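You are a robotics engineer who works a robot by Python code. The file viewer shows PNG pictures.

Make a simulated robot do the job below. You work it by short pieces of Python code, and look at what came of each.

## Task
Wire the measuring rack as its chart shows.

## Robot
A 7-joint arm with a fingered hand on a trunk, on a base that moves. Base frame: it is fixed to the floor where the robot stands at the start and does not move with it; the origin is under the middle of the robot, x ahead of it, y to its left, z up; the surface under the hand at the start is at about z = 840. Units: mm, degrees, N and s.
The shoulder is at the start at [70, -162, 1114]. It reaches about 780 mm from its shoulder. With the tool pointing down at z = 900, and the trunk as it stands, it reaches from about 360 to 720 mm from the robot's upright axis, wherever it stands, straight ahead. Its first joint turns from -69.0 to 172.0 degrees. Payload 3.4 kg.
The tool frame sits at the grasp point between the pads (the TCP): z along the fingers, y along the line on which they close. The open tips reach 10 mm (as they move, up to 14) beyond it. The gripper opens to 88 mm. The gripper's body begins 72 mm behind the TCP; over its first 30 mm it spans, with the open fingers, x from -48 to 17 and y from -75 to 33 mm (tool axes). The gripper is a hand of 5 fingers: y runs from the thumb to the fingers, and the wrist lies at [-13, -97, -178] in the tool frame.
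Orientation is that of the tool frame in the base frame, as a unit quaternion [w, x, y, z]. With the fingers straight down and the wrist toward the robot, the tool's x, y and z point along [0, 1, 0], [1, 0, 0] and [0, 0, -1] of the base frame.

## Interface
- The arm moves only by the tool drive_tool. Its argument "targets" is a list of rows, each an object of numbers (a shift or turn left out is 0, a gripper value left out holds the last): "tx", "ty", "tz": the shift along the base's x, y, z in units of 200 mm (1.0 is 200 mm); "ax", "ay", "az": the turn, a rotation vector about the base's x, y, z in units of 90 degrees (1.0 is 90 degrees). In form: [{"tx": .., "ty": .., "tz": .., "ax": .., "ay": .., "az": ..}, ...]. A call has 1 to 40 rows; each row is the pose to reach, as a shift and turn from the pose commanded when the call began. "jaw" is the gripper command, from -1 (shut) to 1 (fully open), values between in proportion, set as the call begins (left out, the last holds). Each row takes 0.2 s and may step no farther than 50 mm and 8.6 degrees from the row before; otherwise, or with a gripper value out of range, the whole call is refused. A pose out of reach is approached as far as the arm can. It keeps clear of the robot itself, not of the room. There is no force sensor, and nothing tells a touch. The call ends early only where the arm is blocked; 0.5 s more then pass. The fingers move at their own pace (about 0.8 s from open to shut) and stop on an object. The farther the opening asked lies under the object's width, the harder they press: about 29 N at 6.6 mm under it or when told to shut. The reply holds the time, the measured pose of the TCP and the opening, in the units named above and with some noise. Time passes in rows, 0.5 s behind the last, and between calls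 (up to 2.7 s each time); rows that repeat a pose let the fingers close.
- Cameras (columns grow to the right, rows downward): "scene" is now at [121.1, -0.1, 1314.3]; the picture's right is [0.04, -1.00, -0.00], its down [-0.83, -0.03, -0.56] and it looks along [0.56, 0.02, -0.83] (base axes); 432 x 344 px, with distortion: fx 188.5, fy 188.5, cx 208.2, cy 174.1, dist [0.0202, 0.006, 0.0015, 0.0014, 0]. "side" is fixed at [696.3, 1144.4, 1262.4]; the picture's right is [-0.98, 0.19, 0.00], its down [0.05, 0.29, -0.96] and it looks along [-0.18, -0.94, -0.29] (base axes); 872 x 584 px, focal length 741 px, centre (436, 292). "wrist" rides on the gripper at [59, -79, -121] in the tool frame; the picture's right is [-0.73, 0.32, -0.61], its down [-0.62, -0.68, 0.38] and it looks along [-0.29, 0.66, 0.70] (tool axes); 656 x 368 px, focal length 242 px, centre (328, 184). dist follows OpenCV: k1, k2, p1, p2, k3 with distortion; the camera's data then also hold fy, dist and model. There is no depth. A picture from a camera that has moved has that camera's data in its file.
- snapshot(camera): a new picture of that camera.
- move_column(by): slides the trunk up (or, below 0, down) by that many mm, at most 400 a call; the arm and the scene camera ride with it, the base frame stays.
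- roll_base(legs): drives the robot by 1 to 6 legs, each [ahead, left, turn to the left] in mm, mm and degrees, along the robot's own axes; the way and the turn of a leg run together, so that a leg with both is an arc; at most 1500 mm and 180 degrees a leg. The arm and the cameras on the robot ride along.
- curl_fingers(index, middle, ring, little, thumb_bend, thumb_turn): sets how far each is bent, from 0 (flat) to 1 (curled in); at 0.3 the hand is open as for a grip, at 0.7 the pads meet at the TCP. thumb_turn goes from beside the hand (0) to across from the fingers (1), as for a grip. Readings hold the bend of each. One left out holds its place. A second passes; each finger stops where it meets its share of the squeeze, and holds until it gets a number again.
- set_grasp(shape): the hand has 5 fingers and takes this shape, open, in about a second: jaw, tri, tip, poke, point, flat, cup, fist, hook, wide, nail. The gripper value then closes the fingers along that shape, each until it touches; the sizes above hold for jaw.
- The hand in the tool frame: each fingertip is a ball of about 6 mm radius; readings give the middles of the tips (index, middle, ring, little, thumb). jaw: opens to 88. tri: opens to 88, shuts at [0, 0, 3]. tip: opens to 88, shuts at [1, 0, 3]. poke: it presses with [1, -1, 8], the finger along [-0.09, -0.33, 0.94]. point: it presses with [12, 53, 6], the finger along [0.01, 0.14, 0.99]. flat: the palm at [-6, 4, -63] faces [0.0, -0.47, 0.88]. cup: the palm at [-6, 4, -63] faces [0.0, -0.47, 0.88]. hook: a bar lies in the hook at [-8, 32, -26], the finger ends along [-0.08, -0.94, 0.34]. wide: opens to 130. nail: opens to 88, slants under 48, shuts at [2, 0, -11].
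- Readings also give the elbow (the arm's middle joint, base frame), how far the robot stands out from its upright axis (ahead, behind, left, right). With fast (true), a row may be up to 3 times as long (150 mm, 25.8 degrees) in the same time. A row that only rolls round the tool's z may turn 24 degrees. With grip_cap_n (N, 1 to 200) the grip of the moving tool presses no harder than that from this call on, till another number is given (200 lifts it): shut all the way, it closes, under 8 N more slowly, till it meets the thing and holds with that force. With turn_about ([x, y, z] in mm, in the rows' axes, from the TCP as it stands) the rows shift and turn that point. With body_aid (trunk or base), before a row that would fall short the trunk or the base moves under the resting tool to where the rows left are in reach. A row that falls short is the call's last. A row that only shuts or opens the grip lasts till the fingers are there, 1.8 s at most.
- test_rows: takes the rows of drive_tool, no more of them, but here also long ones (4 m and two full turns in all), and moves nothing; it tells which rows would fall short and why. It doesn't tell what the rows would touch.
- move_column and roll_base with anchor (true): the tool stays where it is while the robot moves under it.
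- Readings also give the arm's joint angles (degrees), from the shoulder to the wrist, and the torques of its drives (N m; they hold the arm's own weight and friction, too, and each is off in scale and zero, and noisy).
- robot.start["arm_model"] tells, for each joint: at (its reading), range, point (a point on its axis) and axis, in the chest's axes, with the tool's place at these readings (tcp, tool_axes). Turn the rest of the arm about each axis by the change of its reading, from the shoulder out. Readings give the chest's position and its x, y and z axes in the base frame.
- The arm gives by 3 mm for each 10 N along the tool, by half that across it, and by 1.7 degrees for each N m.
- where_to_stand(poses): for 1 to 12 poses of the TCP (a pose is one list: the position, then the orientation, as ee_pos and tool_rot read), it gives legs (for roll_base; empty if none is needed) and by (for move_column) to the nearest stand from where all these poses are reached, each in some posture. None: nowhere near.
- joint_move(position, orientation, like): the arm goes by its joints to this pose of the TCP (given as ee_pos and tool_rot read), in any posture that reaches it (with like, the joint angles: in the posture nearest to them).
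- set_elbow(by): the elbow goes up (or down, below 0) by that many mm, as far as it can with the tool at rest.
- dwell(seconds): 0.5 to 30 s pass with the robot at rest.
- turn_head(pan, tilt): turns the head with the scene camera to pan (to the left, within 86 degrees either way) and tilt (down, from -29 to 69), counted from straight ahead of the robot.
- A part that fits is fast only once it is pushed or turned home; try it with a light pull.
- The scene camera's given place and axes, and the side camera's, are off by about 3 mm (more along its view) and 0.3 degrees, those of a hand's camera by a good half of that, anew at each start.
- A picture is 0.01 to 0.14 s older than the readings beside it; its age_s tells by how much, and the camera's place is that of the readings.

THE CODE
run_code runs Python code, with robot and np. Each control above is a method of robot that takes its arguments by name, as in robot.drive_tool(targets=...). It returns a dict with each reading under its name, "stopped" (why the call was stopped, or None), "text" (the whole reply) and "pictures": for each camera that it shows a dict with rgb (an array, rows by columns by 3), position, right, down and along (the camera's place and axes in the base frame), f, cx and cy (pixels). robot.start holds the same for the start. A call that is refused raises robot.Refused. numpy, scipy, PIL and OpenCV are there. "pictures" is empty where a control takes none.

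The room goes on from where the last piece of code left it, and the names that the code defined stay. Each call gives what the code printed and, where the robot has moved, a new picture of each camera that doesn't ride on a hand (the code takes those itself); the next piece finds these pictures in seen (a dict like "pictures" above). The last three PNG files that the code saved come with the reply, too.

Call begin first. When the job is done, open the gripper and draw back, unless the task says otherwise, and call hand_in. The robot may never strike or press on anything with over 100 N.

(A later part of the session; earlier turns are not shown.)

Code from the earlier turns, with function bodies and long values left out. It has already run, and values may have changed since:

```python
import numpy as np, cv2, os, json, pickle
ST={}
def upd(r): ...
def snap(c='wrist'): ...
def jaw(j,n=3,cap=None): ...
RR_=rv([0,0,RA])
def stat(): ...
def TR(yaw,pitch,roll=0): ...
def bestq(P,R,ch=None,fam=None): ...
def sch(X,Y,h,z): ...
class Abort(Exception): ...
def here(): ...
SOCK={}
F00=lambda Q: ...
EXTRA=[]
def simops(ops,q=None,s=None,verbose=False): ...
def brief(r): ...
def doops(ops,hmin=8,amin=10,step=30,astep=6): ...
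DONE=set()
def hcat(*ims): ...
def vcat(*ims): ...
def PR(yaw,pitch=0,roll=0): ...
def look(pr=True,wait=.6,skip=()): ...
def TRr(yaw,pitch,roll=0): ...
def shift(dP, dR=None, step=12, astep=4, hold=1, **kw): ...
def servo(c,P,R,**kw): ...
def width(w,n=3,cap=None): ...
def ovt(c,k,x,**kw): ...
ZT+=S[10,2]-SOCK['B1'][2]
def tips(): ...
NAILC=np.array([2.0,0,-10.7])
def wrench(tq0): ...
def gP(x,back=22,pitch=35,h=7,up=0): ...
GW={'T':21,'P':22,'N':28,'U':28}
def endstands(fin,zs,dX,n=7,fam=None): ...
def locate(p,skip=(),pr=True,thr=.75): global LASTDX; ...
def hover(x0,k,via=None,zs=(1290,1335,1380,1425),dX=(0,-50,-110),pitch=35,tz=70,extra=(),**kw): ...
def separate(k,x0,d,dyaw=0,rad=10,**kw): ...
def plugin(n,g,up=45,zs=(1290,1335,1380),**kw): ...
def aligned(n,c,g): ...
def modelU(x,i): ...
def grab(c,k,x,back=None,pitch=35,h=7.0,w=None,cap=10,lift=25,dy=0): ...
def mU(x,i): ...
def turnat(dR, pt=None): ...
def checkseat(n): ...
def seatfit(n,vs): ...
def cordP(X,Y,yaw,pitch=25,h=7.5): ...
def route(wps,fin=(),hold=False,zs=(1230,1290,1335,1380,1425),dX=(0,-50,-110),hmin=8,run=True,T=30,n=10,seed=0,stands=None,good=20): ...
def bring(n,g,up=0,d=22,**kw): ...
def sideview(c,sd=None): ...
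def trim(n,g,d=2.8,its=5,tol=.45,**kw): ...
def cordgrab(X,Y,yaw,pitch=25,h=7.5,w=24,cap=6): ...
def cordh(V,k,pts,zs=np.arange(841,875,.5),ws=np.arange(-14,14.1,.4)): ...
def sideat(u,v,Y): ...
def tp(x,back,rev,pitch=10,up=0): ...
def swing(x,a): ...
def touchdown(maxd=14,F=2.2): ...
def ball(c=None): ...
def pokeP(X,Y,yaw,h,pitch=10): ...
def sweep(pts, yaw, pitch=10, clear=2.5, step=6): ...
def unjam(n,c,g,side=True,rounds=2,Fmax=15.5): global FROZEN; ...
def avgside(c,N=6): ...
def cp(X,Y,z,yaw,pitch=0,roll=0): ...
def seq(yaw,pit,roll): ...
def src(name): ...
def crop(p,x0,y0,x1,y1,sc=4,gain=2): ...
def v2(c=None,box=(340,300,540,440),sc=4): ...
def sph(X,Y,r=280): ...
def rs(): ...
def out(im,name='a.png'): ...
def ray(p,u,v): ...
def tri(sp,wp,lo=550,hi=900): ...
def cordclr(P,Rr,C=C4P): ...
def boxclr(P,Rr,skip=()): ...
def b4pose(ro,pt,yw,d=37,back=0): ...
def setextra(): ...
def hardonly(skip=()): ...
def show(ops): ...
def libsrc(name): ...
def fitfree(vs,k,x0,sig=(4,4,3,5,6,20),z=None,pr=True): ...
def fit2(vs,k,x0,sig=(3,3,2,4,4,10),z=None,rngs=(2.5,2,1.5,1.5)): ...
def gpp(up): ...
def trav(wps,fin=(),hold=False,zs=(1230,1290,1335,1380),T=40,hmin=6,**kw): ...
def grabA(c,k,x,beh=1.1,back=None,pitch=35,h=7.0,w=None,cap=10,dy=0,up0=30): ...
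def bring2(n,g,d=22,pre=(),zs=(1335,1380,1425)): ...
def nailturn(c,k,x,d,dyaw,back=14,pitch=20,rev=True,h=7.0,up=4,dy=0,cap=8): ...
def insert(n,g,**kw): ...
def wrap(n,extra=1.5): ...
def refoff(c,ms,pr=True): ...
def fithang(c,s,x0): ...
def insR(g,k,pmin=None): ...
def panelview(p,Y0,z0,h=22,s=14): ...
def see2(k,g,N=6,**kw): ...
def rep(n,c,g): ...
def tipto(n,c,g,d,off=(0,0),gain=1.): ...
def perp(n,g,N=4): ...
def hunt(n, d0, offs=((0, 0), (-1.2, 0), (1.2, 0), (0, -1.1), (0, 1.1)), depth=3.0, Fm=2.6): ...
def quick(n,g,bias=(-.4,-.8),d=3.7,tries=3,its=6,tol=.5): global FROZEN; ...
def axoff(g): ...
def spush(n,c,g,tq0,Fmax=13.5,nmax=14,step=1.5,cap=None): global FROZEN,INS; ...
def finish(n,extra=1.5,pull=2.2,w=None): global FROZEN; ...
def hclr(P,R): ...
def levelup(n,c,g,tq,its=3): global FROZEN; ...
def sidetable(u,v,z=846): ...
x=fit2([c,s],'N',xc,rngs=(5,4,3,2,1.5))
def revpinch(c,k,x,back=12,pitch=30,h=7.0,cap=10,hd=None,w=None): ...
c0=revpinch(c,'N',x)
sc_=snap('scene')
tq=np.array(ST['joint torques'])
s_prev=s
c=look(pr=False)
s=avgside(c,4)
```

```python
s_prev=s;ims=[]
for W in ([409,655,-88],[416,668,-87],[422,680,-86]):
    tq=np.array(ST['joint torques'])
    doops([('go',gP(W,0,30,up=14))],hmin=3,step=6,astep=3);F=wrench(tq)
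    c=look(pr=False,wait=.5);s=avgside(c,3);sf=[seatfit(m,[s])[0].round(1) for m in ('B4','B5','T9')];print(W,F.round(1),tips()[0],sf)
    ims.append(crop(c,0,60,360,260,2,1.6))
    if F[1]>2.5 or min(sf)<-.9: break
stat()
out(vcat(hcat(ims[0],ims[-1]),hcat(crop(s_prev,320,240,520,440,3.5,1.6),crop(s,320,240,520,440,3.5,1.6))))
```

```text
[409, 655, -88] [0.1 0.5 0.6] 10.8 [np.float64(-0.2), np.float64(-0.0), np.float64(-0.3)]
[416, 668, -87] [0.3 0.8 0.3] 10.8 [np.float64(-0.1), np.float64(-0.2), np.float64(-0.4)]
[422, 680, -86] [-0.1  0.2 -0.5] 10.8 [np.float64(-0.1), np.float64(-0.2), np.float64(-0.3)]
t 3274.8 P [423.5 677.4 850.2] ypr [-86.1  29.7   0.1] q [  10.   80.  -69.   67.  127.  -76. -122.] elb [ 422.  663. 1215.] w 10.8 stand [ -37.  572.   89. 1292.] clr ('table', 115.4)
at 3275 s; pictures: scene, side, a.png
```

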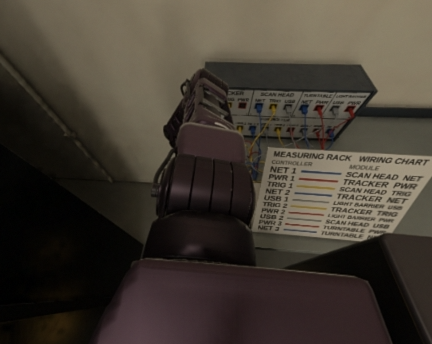

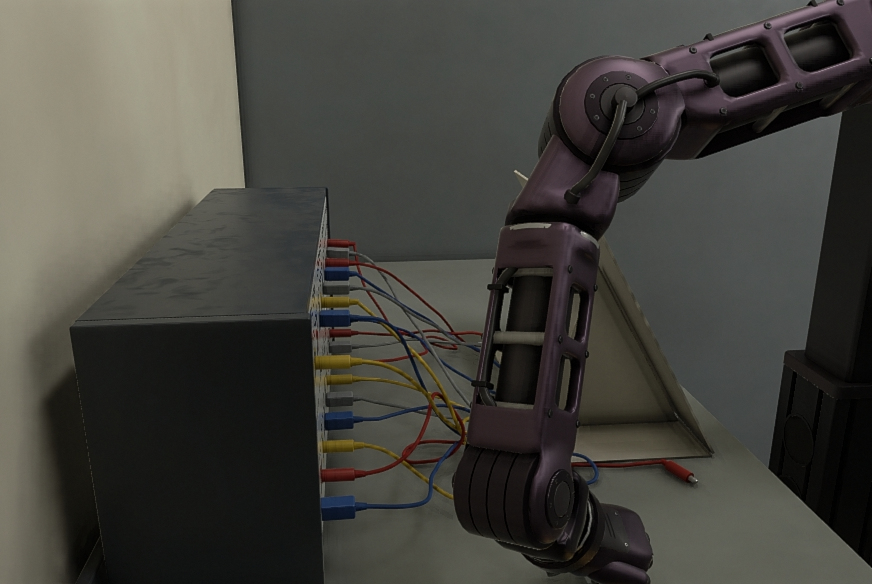

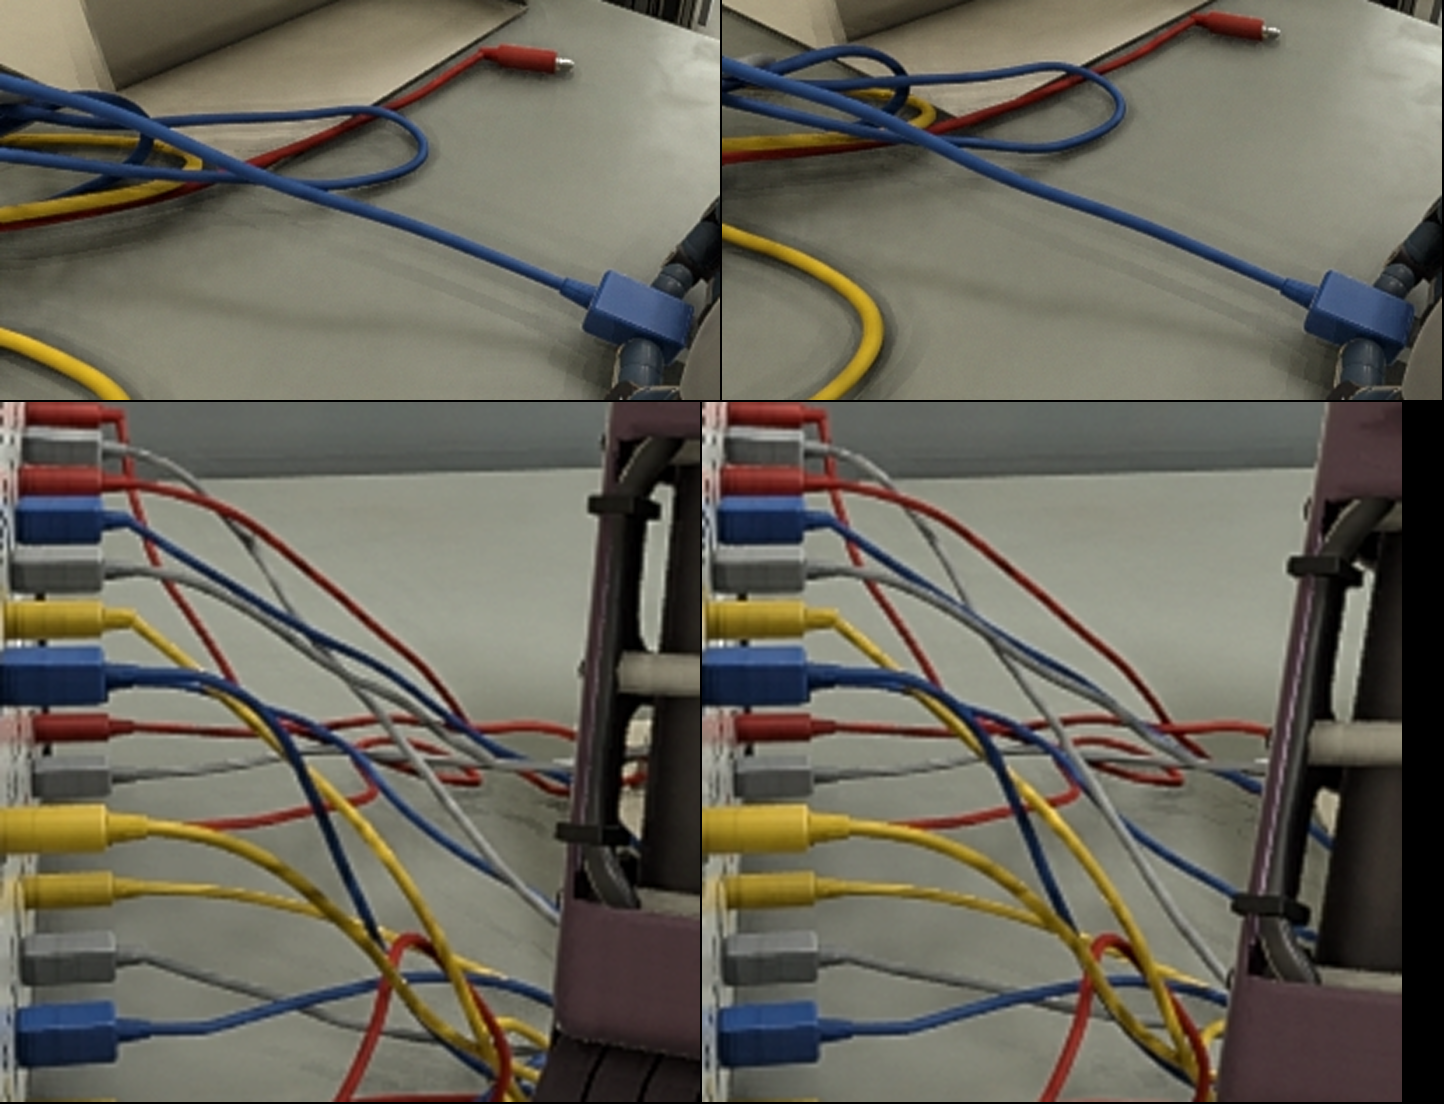

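```python
shift([0,-3,-13],step=4);c1=look(pr=False);width(26,5);shift([0,0,35],step=8);c=look(pr=False)
im=hcat(crop(c1,200,140,400,300,3,2),crop(c,200,140,400,300,3,2))
ops=trav([(np.array([400,660,950.]),TR(-60,25)),(np.array([380,690,980.]),TR(10,15)),(np.array([360,700,990.]),TR(45,15))],zs=(1335,1380),hmin=8)
stat();c=look();s=avgside(c,6)
out(vcat(im,hcat(crop(c,100,0,500,368,2,1.6),crop(s,400,340,640,584,3,1.6))))
```

```text
no travel
route 24 16.6 ['go', 'acol', 'anchor', 'go', 'base', 'go', 'go'] [-115.  705.   89. 1380.] mm 13 13 arm 120 120 hand 60 ex 102 q [ -10.   98.  -91.  128.    7.  -65. -132.]
t 3294.4 P [357.9 702.7 989.5] ypr [45.3 15.  -0.2] q [ -10.   98.  -90.  129.    8.  -66. -133.] elb [ 354.  773. 1396.] w 26.4 stand [-115.  704.   89. 1376.] clr ('chart', 221.9)
loc 44 [-0.19 -0.08 -0.79 -0.08  0.05  0.03] rms 0.08
at 3295 s; pictures: scene, side, a.png
```

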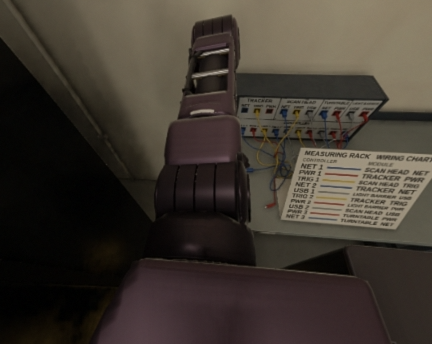

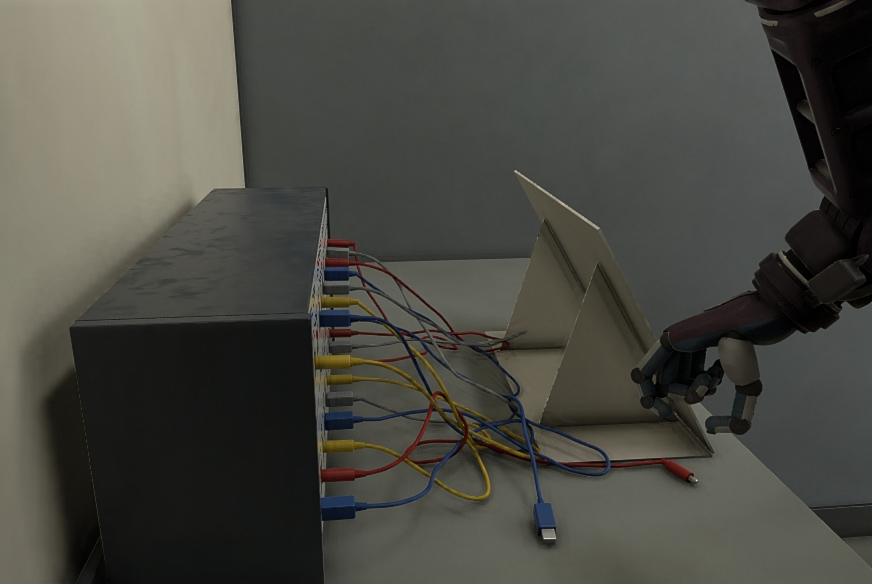

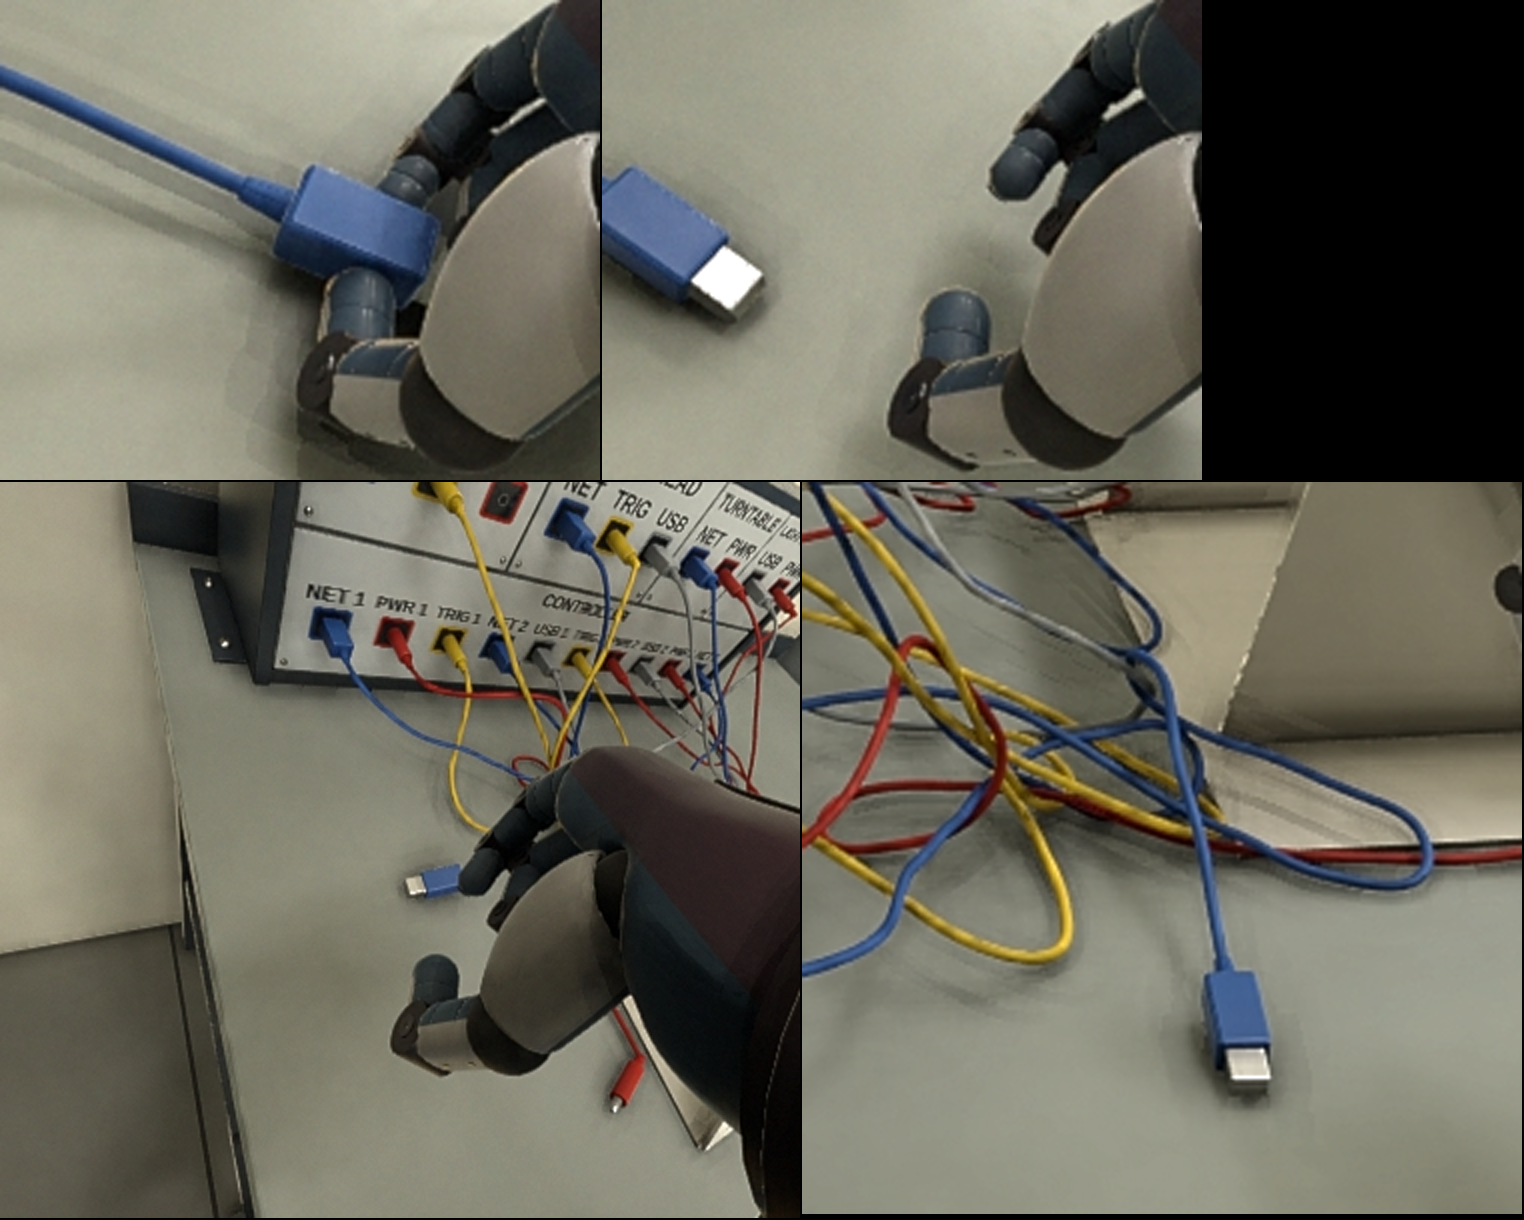

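```python
xc=fit2([s],'N',np.r_[sidetable(547,531),90,-10,0],z=846.5,rngs=(5,4,3,2,1.5));print(xc.round(1))
xc=fit2([c,s],'N',xc,rngs=(3,2,1.5));print(xc.round(1))
out(hcat(ovt(c,'N',xc,h=30,s=8,gain=2),ovt(s,'N',xc,h=35,s=7,gain=2)))
pp=xc[:2]-PR(xc[3])[:2,0]*13;hd=xc[3]-180
for pt in (20,25,30):
  for z in (1290,1335,1380):
    print(pt,z,[(Y,bestq(*gP([pp[0],pp[1],hd],0,pt),sch(-68,Y,90,z),fam=F00)[0]) for Y in (520,560,600,640,680)])
```

```text
fit n [173] med 0.27
[440.4 620.5 846.5  85.5 -13.9  13. ]
fit n [143, 157] med 0.26
[440.5 616.8 844.4  85.7 -13.9   1.4]
20 1290 [(520, 10.1), (560, 12.3), (600, 13.8), (640, 14.7), (680, 12.0)]
20 1335 [(520, -99), (560, 5.2), (600, 7.5), (640, 7.6), (680, 4.5)]
20 1380 [(520, -99), (560, -99), (600, -99), (640, -99), (680, -99)]
25 1290 [(520, 6.0), (560, 9.6), (600, 11.5), (640, 12.3), (680, 13.0)]
25 1335 [(520, -99), (560, -99), (600, 2.5), (640, 3.3), (680, -99)]
25 1380 [(520, -99), (560, -99), (600, -99), (640, -99), (680, -99)]
30 1290 [(520, -99), (560, 4.7), (600, 7.6), (640, 10.2), (680, 10.6)]
30 1335 [(520, -99), (560, -99), (600, -99), (640, -99), (680, -99)]
30 1380 [(520, -99), (560, -99), (600, -99), (640, -99), (680, -99)]
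at 3295 s; pictures: a.png
```

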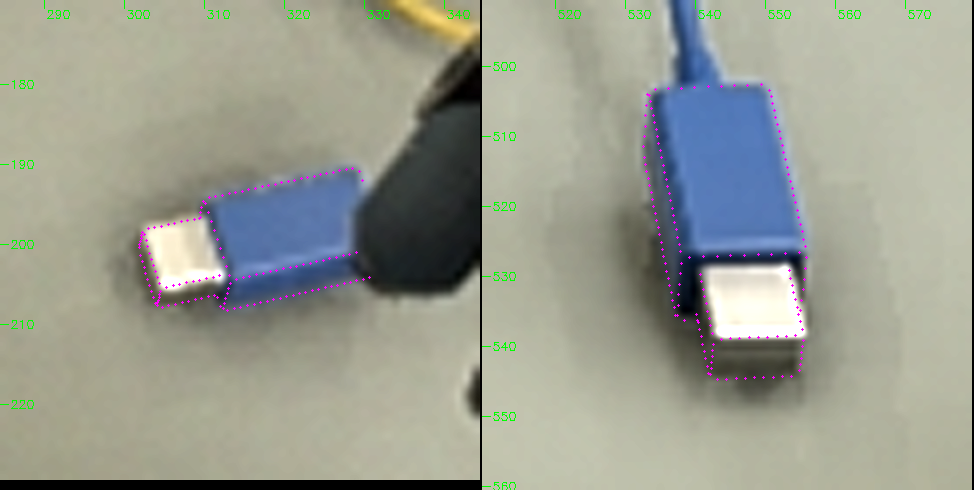

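```python
def gP3(x,back,pitch,up=0,dz=0,behind=0,side=0):
    R=TRr(x[3],pitch);g=x[:3]-PR(*x[3:6])[:,0]*back+[0,0,up+dz]-PR(x[3])[:,0]*behind-PR(x[3])[:,1]*side;return g-R@(NAILC+[0,-1,0]),RR_@R
xc[2]=846.3
for pt in (10,15,20,25):
    G=gP3(xc,20,pt);E=endstands([G,gP3(xc,20,pt,up=35)],(1290,1335,1380,1425),(0,-50,-110),n=5);print(pt,hclr(*G),[(round(e[0]),)+e[1:] for e in E])
    for z in (1335,1380,1425): print('   ',z,[(Y,bestq(*G,sch(-68,Y,90,z),fam=F00)[0]) for Y in (520,560,600,640,680,720)])
```

```text
10 (41.3, [520.0, 596.0, 895.0]) [(11, -65, 707, 1380), (11, -55, 637, 1380), (11, -55, 777, 1380), (11, -115, 672, 1380), (11, -115, 742, 1380)]
    1335 [(520, 13.5), (560, 13.5), (600, 13.5), (640, 13.5), (680, 13.5), (720, 13.5)]
    1380 [(520, 13.5), (560, 13.5), (600, 13.5), (640, 13.5), (680, 13.5), (720, 13.5)]
    1425 [(520, 13.5), (560, 13.5), (600, 13.5), (640, 13.5), (680, 13.5), (720, 13.5)]
15 (42.0, [520.0, 596.0, 895.0]) [(4, -65, 708, 1380), (3, -55, 638, 1380), (3, -55, 778, 1380), (3, -115, 673, 1380), (3, -115, 743, 1380)]
    1335 [(520, 6.6), (560, 6.6), (600, 6.6), (640, 6.6), (680, 6.6), (720, 6.6)]
    1380 [(520, 6.6), (560, 6.6), (600, 6.6), (640, 6.6), (680, 6.6), (720, 6.6)]
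    1425 [(520, 6.6), (560, 6.6), (600, 6.6), (640, 6.6), (680, 6.6), (720, 6.6)]
20 (43.0, [520.0, 596.0, 895.0]) []
    1335 [(520, 0.6), (560, 0.6), (600, 0.6), (640, 0.6), (680, 0.6), (720, 0.6)]
    1380 [(520, 0.6), (560, 0.6), (600, 0.6), (640, 0.6), (680, 0.6), (720, 0.6)]
    1425 [(520, 0.6), (560, 0.6), (600, 0.6), (640, 0.6), (680, 0.6), (720, 0.6)]
25 (44.2, [520.0, 596.0, 895.0]) []
    1335 [(520, -3.9), (560, -3.9), (600, -3.9), (640, -3.9), (680, -3.9), (720, -3.9)]
    1380 [(520, -3.9), (560, -3.9), (600, -3.9), (640, -3.9), (680, -3.9), (720, -3.9)]
    1425 [(520, -3.9), (560, -3.9), (600, -3.9), (640, -3.9), (680, -3.9), (720, -3.9)]
at 3295 s; pictures: none, as the robot has not moved
```

```python
G0=gP([pp[0],pp[1],hd],0,20,h=9.5);Ph,Rh=gP([pp[0]+3,pp[1]+22,hd],0,20,up=45)
ops=[('go',(np.array([370,670,960.]),TR(10,15))),('anchor',-90,640),('go',(np.array([380,640,930.]),TR(-40,20))),('acol',1290),('anchor',-68,620),('go',(np.array([420,630,900.]),TR(-80,20)),(Ph,Rh))]
r=simops(ops+[('go',G0),('base',-68,820)],verbose=True);print(brief(r))
```

```text
go True [370. 670. 960.] [  -7.   97.  -87.  116.   42.  -49. -131.] 17 211 130
   anchor True [370. 670. 960.] [  -1.   94.  -78.  120.   51.  -62. -137.] 17 211 130
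   go True [380. 640. 930.] [  -0.   90.  -79.   95.   99.  -51. -139.] 17 208 102
   acol True [380. 640. 930.] [   0.  106.  -79.  110.  103.  -51. -141.] 17 207 102
   anchor True [380. 640. 930.] [   1.  105.  -75.  114.  100.  -54. -134.] 17 204 102
   go False [442. 625. 882.] [  36.   91. -124.   64.  163.  -67. -157.] 1 56 13
{'ok': False, 'mm': 1, 'arm': 56, 'hand': 13, 'leg': 70, 'q': array([  36.,   91., -124.,   64.,  163.,  -67., -157.]), 'me': 1, 's': array([ -68.,  620.,   89., 1290.])}
at 3295 s; pictures: none, as the robot has not moved
```

```python
best=None
for pt in (20,26,30):
  G0=gP([pp[0],pp[1],hd],0,pt,h=9.5);Ph,Rh=gP([pp[0],pp[1]+15,hd],0,pt,up=40)
  for X,Y,z in ((-35,571,1290),(-10,530,1290),(15,496,1290),(15,496,1335),(-35,571,1240)):
    for mid in ((np.array([370,650,960.]),TR(-30,20)),(np.array([390,620,930.]),TR(-40,pt))):
      ops=[('go',(np.array([370,660,970.]),TR(0,18))),('anchor',-80,630),('go',mid),('acol',z),('anchor',X,Y),('go',(np.array([400,615,905.]),TR(-80,pt)),(Ph,Rh))]
      r=simops(ops+[('go',G0)]);print(pt,X,Y,z,r['ok'],r['mm'],r['arm'],r['hand'],r['me'],r['q'])
```

```text
20 -35 571 1290 True 5 58 -4 5 [   6.   85.  -89.   67.  159.  -61. -150.]
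20 -35 571 1290 True 5 58 -4 5 [   3.   85.  -87.   67.  159.  -61. -150.]
20 -10 530 1290 True 1 58 -4 15 [  -3.   86.  -71.   74.  149.  -59. -138.]
20 -10 530 1290 True 12 58 -4 14 [   3.   86.  -77.   74.  150.  -59. -138.]
20 15 496 1290 True 1 58 -4 20 [ -26.   83.  -37.   79.  136.  -61. -124.]
20 15 496 1290 True 3 58 -4 22 [   1.   85.  -69.   79.  142.  -58. -128.]
20 15 496 1335 True 1 58 -4 1 [  43.   75. -126.   67.  163.  -54. -142.]
20 15 496 1335 True 5 58 -4 21 [   1.   76.  -67.   67.  139.  -60. -129.]
20 -35 571 1240 True 7 58 -4 7 [  12.   95.  -94.   78.  157.  -61. -148.]
20 -35 571 1240 True 6 58 -4 6 [   9.   95.  -91.   78.  158.  -60. -148.]
26 -35 571 1290 True 10 56 -10 13 [   3.   83.  -83.   64.  151.  -66. -141.]
26 -35 571 1290 True 13 56 -10 13 [   2.   83.  -82.   64.  151.  -66. -141.]
26 -10 530 1290 True 1 56 -10 15 [  -5.   83.  -64.   70.  141.  -66. -129.]
26 -10 530 1290 True 5 56 -10 16 [   2.   83.  -73.   70.  143.  -65. -130.]
26 15 496 1290 False 1 132 105 1 [ -58.   90.   13.  113.  103.  -80. -106.]
26 15 496 1290 False 3 151 97 5 [ -61.   99.    7.  117.   99.  -73. -107.]
26 15 496 1335 True 1 56 -10 3 [  44.   71. -128.   63.  161.  -59. -137.]
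26 15 496 1335 True 1 56 -10 17 [  15.   74.  -84.   63.  141.  -64. -126.]
26 -35 571 1240 True 11 56 -10 13 [   7.   93.  -87.   75.  151.  -65. -140.]
26 -35 571 1240 True 13 56 -10 13 [   7.   93.  -86.   75.  151.  -65. -140.]
30 -35 571 1290 True 10 56 -11 11 [   2.   81.  -79.   61.  146.  -70. -136.]
30 -35 571 1290 True 10 56 -11 11 [   2.   81.  -79.   61.  146.  -70. -136.]
30 -10 530 1290 True 1 56 -11 11 [  -6.   81.  -61.   68.  136.  -70. -124.]
30 -10 530 1290 True 1 56 -11 10 [ -11.   80.  -54.   68.  134.  -71. -123.]
30 15 496 1290 False 1 90 44 1 [ -65.   93.    3.   90.  132.  -65. -111.]
30 15 496 1290 False 1 152 94 1 [ -65.  114.   -0.  117.  107.  -61. -107.]
30 15 496 1335 True 1 56 -11 4 [  43.   69. -127.   60.  160.  -63. -133.]
30 15 496 1335 True 1 56 -11 15 [  29.   71. -103.   60.  147.  -66. -127.]
30 -35 571 1240 True 11 56 -11 13 [   4.   91.  -82.   73.  148.  -68. -135.]
30 -35 571 1240 True 10 56 -11 13 [   6.   91.  -84.   73.  148.  -68. -135.]
at 3295 s; pictures: none, as the robot has not moved
```

```python
def setextra():
    EXTRA[:]=[(SOCK[n]-[48,9,8],SOCK[n]+[0,9,8]) for n in DONE]
    for n in DONE:
        if n[0]=='T':
            Y=SOCK[n][1]
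            for x0,x1,z0,z1 in[(575,600,1000,1016),(555,575,970,1005),(535,555,930,975),(520,540,895,935)]:
                if n in('T1','T2'): EXTRA.append((np.array([x0,Y-3-(600-x0)*.9,z0]),np.array([x1,Y+2-(600-x1)*.4,z1])))
                else: EXTRA.append((np.array([x0,Y-2+(600-x0)*.08,z0]),np.array([x1,Y+2+(600-x0)*.15,z1])))
setextra()
pt=26;G0=gP([pp[0],pp[1],hd],0,pt,h=9.5);Ph,Rh=gP([pp[0],pp[1]+15,hd],0,pt,up=40)
ops=[('go',(np.array([370,660,970.]),TR(0,18))),('anchor',-80,630),('go',(np.array([390,620,930.]),TR(-40,pt))),('acol',1290),('anchor',-35,571),('go',(np.array([400,615,905.]),TR(-80,pt)),(Ph,Rh))]
r=simops(ops+[('go',G0)],verbose=True);print(brief(r))
doops(ops,hmin=3)
stat();c=look();s=avgside(c,4)
x=fit2([c],'N',xc,sig=(4,4,.7,4,2,3),rngs=(5,4,3,2,1.5));print(x.round(1))
out(hcat(crop(c,0,0,656,368,1.6,1.6),ovt(c,'N',x,h=40,s=7,gain=2)))
```

```text
go True [370. 660. 970.] [  -6.   98.  -87.  116.   49.  -47. -127.] 16 211 126
   anchor True [370. 660. 970.] [   0.   95.  -77.  121.   58.  -64. -130.] 16 211 126
   go True [390. 620. 930.] [  -0.   89.  -79.   96.   92.  -54. -130.] 16 199 97
   acol True [390. 620. 930.] [   0.  105.  -79.  111.   96.  -54. -131.] 16 199 97
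   anchor True [390. 620. 930.] [   3.  100.  -68.  117.   93.  -67. -118.] 14 177 97
   go True [439. 616. 876.] [   4.   90.  -81.   72.  149.  -66. -137.] 14 58 20
   go True [439. 601. 838.] [   2.   83.  -82.   64.  151.  -66. -141.] 13 56 2
{'ok': True, 'mm': 13, 'arm': 56, 'hand': 2, 'leg': 56, 'q': array([   2.,   83.,  -82.,   64.,  151.,  -66., -141.]), 'me': 13, 's': array([ -35.,  571.,   89., 1290.])}
t 3308.1 P [441.3 614.8 876.5] ypr [-94.4  26.1   0.1] q [   3.   90.  -79.   72.  149.  -67. -137.] elb [ 433.  642. 1266.] w 26.4 stand [ -38.  569.   89. 1290.] clr ('rack', 58.8)
loc 0 [0. 0. 0. 0. 0. 0.] rms 0
fit n [89] med 0.1
[438.6 618.2 844.   84.4 -10.9  -9.5]
at 3309 s; pictures: scene, side, a.png
```

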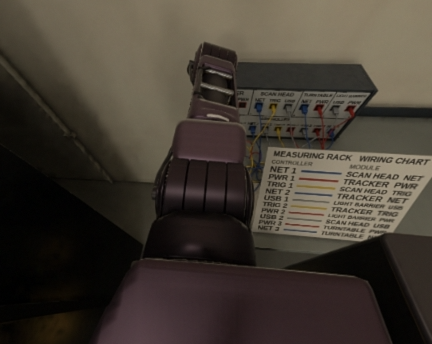

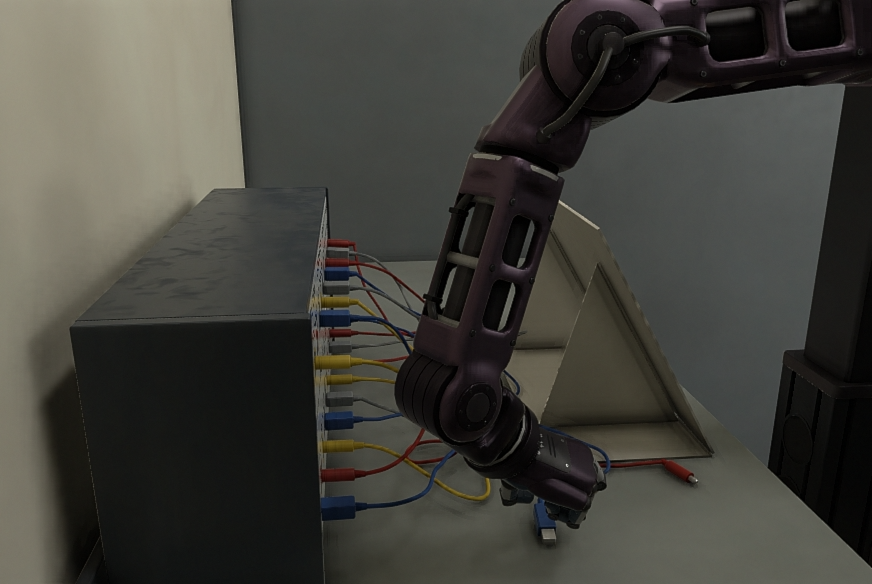

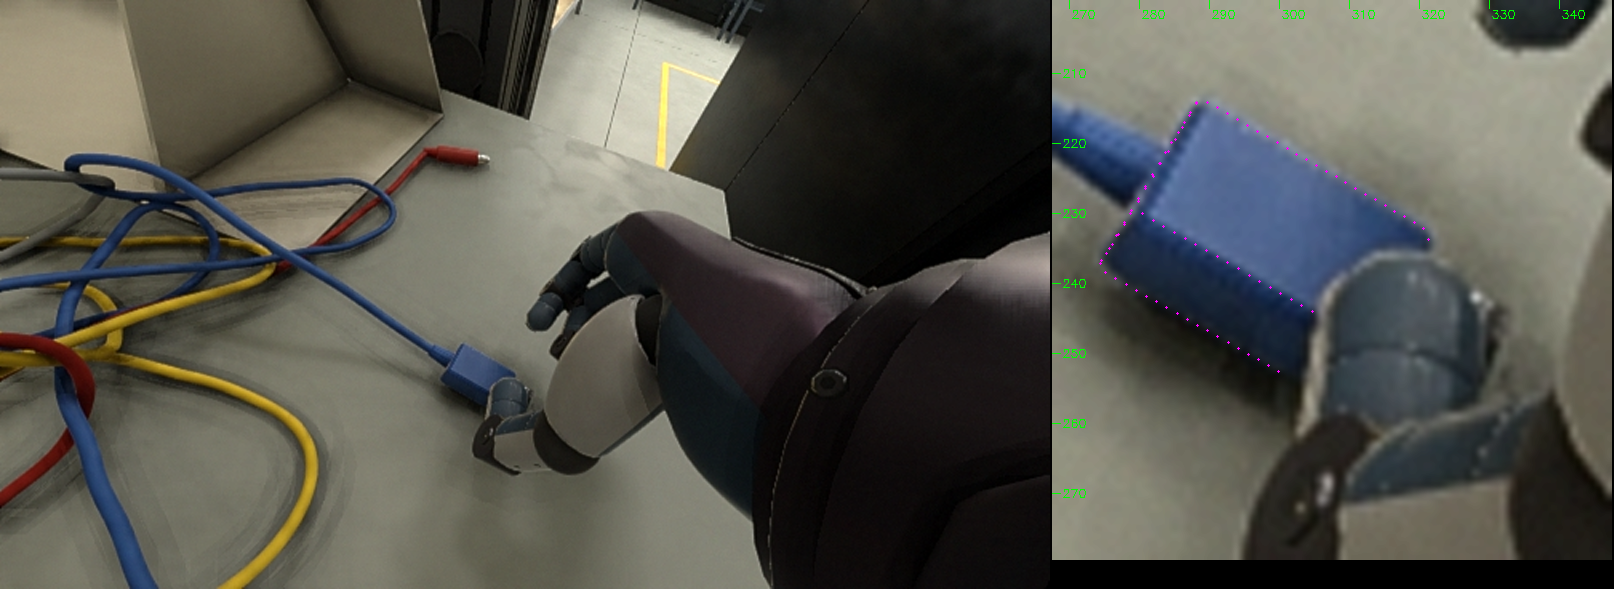

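```python
x[:2]=(x[:2]+xc[:2])/2
c0=revpinch(c,'N',x,back=13,pitch=26,h=9.5)
shift([-4,6,22],step=6);robot.dwell(seconds=.5)
def tqavg(N=3):
    T=[]
    for i in range(N): upd(robot.dwell(seconds=.5));T.append(np.array(ST['joint torques']))
    return np.mean(T,0)
tq=tqavg();ims=[crop(c0,0,60,400,300,1.6,1.6)]
for X,Y in ((-50,605),(-60,635),(-68,660),(-70,680)):
    doops([('base',X,Y)],hmin=0)
    c=look(pr=False,wait=.5);F=wrench(tq);s=avgside(c,3);sf=[float(seatfit(m,[s])[0].round(1)) for m in ('B4','B5','T9')];print(here()[0].round(0),F.round(1),tips()[0],sf)
    ims.append(crop(c,0,60,400,300,1.6,1.6))
    if np.linalg.norm(F)>3.5 or min(sf[:2])<-.9: break
stat()
out(vcat(hcat(ims[0],ims[1]),hcat(ims[-2],ims[-1])))
```

```text
down err [ 0.9  1.  -1.5] F [ 0.4 -0.2 -5.9]
(12.9, [2.9, 10.9, -11.2], [2.1, -14.7, -12.4])
[419. 642. 861.] [ 0.2 -0.3  0.6] 11.6 [-0.2, -0.1, -0.4]
[410. 671. 861.] [-0.  -0.2  0.4] 11.5 [-0.2, -0.1, -0.5]
[402. 694. 862.] [ 0.  -0.1  0.3] 11.5 [-0.2, -0.2, -0.5]
[400. 716. 861.] [ 0.  -0.3  0.2] 11.5 [-0.1, -0.2, -0.5]
t 3327.9 P [399.6 716.1 861.4] ypr [-95.4  26.   -0.1] q [   1.   88.  -80.   71.  151.  -64. -138.] elb [ 397.  753. 1255.] w 11.5 stand [ -71.  680.   89. 1290.] clr ('table', 132.0)
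at 3328 s; pictures: scene, side, a.png
```

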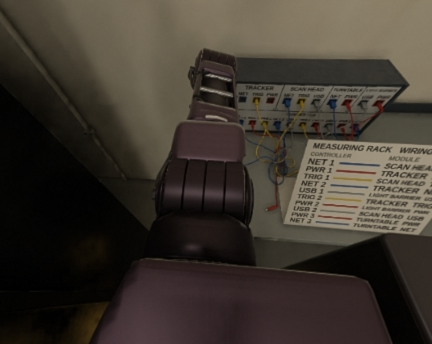

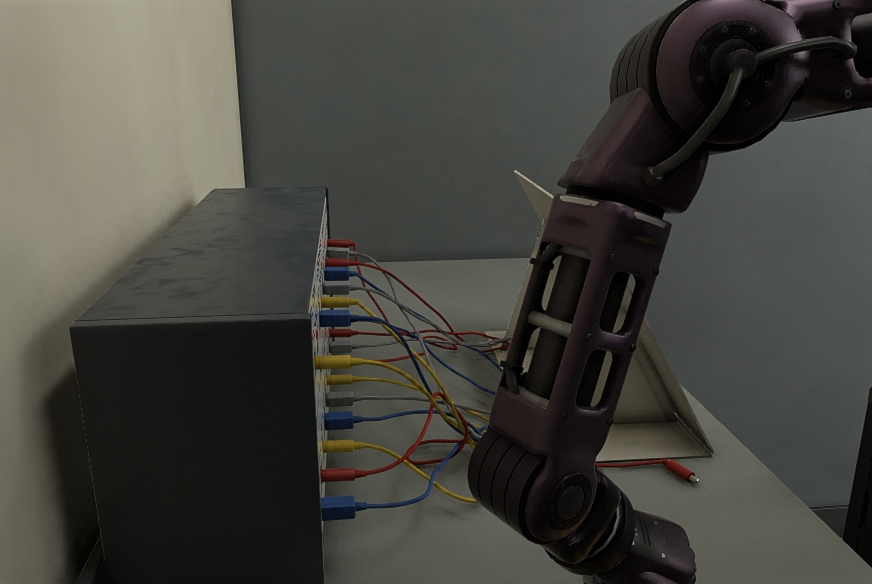

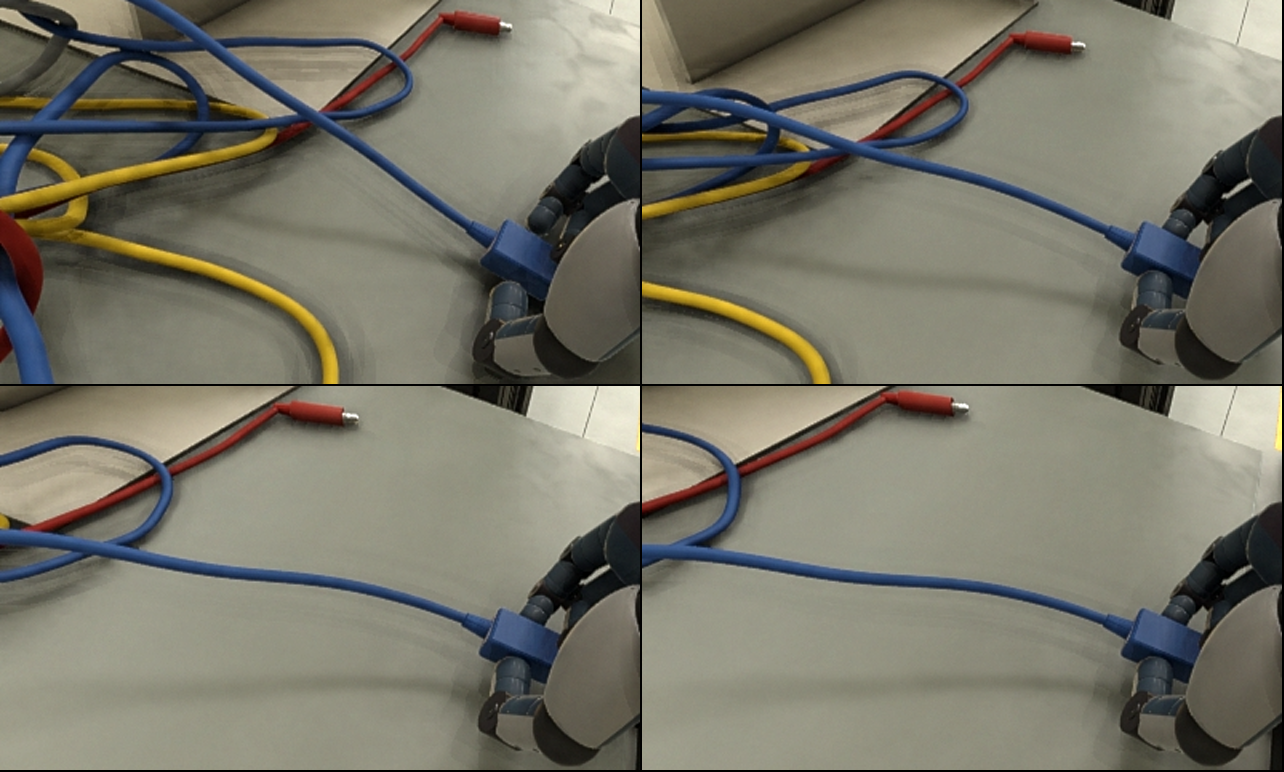

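```python
ims=[]
for X,Y in ((-72,710),(-72,740),(-72,770),(-72,795)):
    doops([('base',X,Y)],hmin=0)
    c=look(pr=False,wait=.5);F=wrench(tq);s=avgside(c,3);sf=[float(seatfit(m,[s])[0].round(1)) for m in ('B4','B5','T9')];print(here()[0].round(0),F.round(1),tips()[0],sf)
    ims.append(crop(s,320,240,640,520,2.4,1.6))
    if np.linalg.norm(F)>3. or min(sf[:2])<-.9: break
stat();sc_=snap('scene')
out(hcat(ims[-1],crop(sc_,240,80,350,220,5,1.6)))
```

```text
[398. 746. 861.] [-0.1 -0.3  0.2] 13.0 [-0.1, -0.4, -0.4]
[400. 776. 862.] [-0.1 -0.3 -0.1] 12.9 [-0.1, -0.3, -0.4]
[399. 808. 862.] [ 0.1 -0.5  0.2] 12.9 [-0.1, -0.4, -0.4]
[398. 827. 861.] [ 0.1 -0.3  0.1] 12.9 [-0.2, -0.4, -0.4]
t 3334.9 P [398.4 827.4 861.2] ypr [-95.4  26.    0.1] q [   1.   88.  -80.   71.  151.  -64. -138.] elb [ 395.  866. 1254.] w 12.9 stand [ -71.  792.   89. 1290.] clr ('table', 132.0)
at 3335 s; pictures: scene, side, a.png
```

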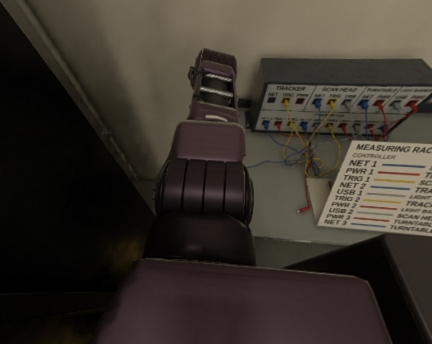

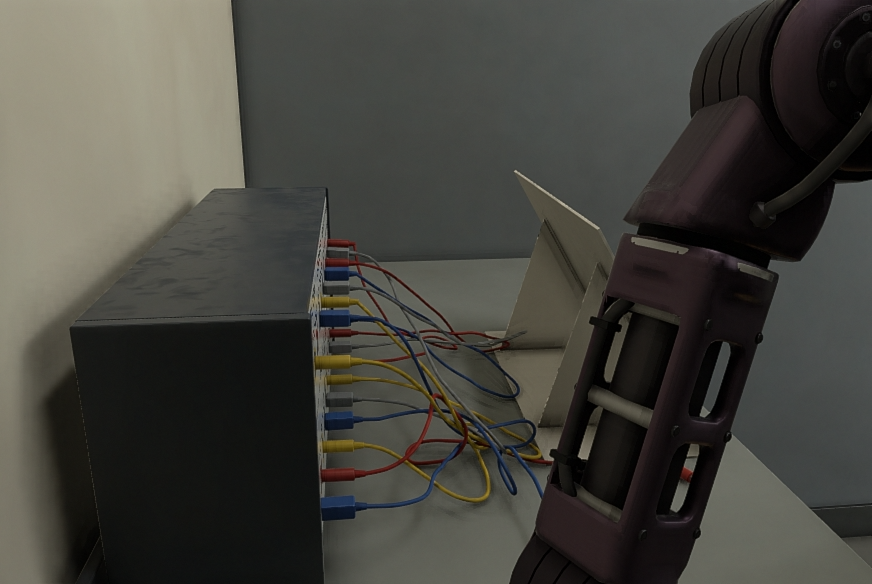

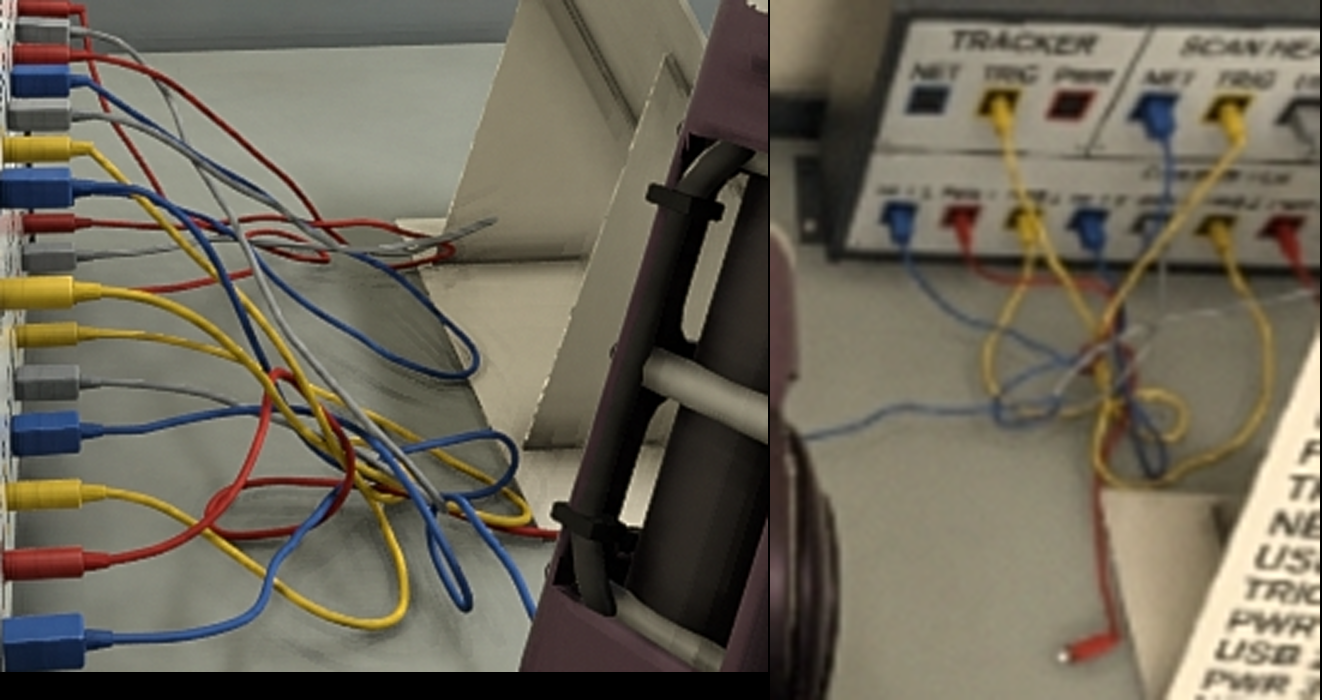

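```python
doops([('base',-70,740),('base',-68,660)],hmin=0)
P,R=here();print(P)
r=simops([('go',(P+[35,0,0],R))]);print(brief(r))
doops([('go',(P+[35,0,0],R))],hmin=0,step=12)
c=look(pr=False);zt=(c['P']+c['R']@NAILC)[2];shift([0,0,ZT+8-zt],step=5);c1=look(pr=False);width(26,5);shift([0,0,35],step=8);c=look(pr=False);stat()
out(vcat(crop(c1,0,60,420,320,2.4,1.6),crop(c,0,60,420,320,2.4,1.6)))
```

```text
[403.19 697.11 863.1 ]
{'ok': True, 'mm': 8, 'arm': 93, 'hand': 30, 'leg': 999, 'q': array([   2.,   84.,  -79.,   58.,  151.,  -73., -143.]), 'me': 8, 's': array([ -66.,  662.,   89., 1290.])}
t 3345.9 P [439.2 698.  870.1] ypr [-95.4  26.    0.1] q [   0.   86.  -78.   60.  151.  -73. -142.] elb [ 398.  732. 1246.] w 25.6 stand [ -67.  662.   89. 1290.] clr ('rack', 95.4)
at 3346 s; pictures: scene, side, a.png
```

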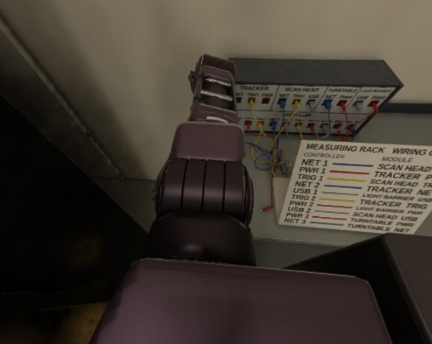

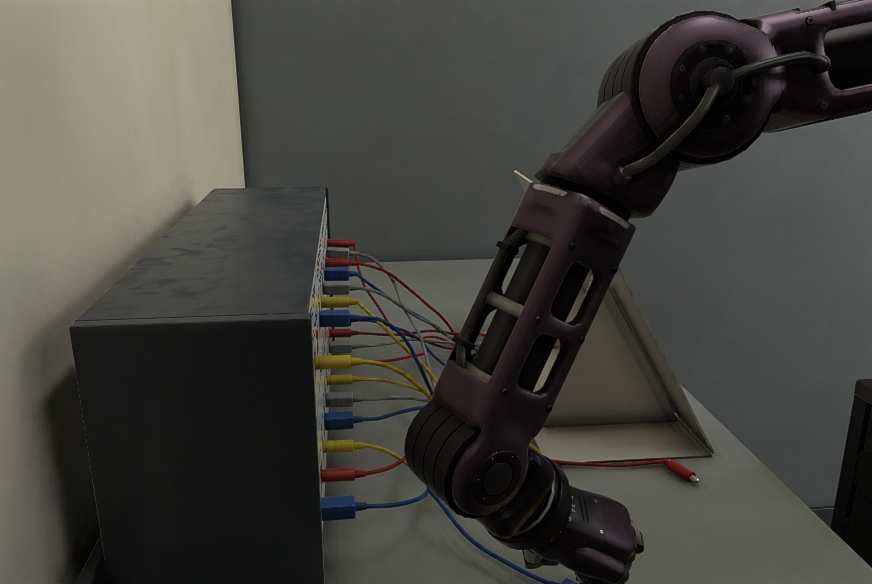

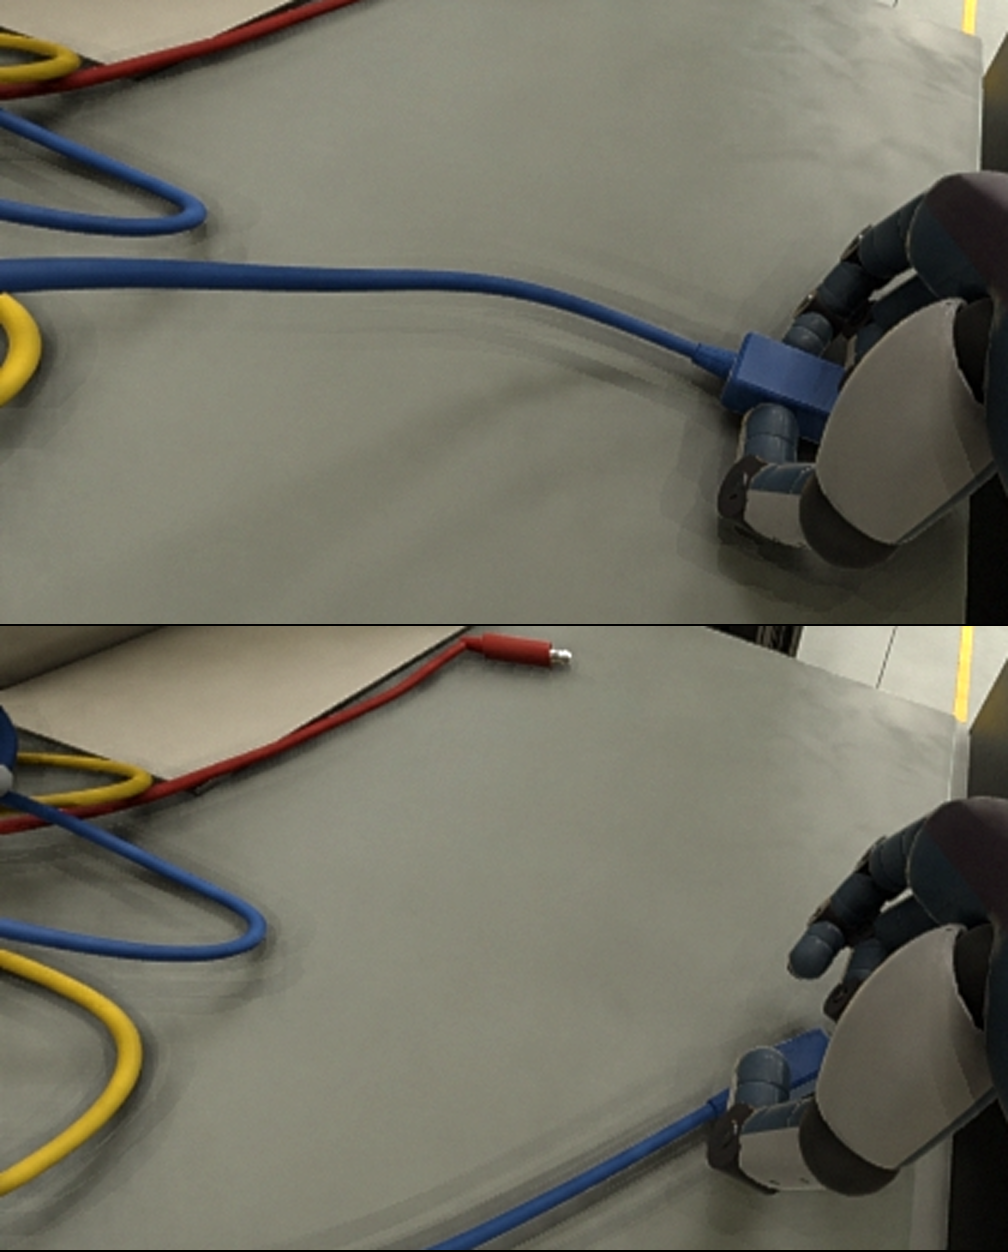

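```python
shift([-25,-25,30]);c=look(pr=False)
im=crop(c,200,120,500,368,3,1.8)
ops=trav([(np.array([390,660,960.]),TR(-50,25)),(np.array([380,680,990.]),TR(10,15)),(np.array([380,650,990.]),TR(70,15))],zs=(1335,1380),hmin=8)
stat();c=look();s=avgside(c,6)
out(vcat(hcat(im,crop(s,380,360,680,584,3,1.6)),crop(c,0,0,656,368,2.2,1.6)))
```

```text
travel D [-115.  690.   89. 1335.] mm 10 10 arm 118 118 hand 90 ex 0 q [ -23.  101. -101.  126.  -28.  -71. -125.]
t 3359.5 P [379.5 649.2 989.4] ypr [70.2 15.   0.4] q [ -22.  101. -102.  126.  -29.  -71. -124.] elb [ 353.  762. 1367.] w 25.6 stand [-115.  689.   89. 1335.] clr ('chart', 127.3)
loc 84 [-0.22 -0.34  0.47 -0.03 -0.11  0.  ] rms 0.07
at 3360 s; pictures: scene, side, a.png
```

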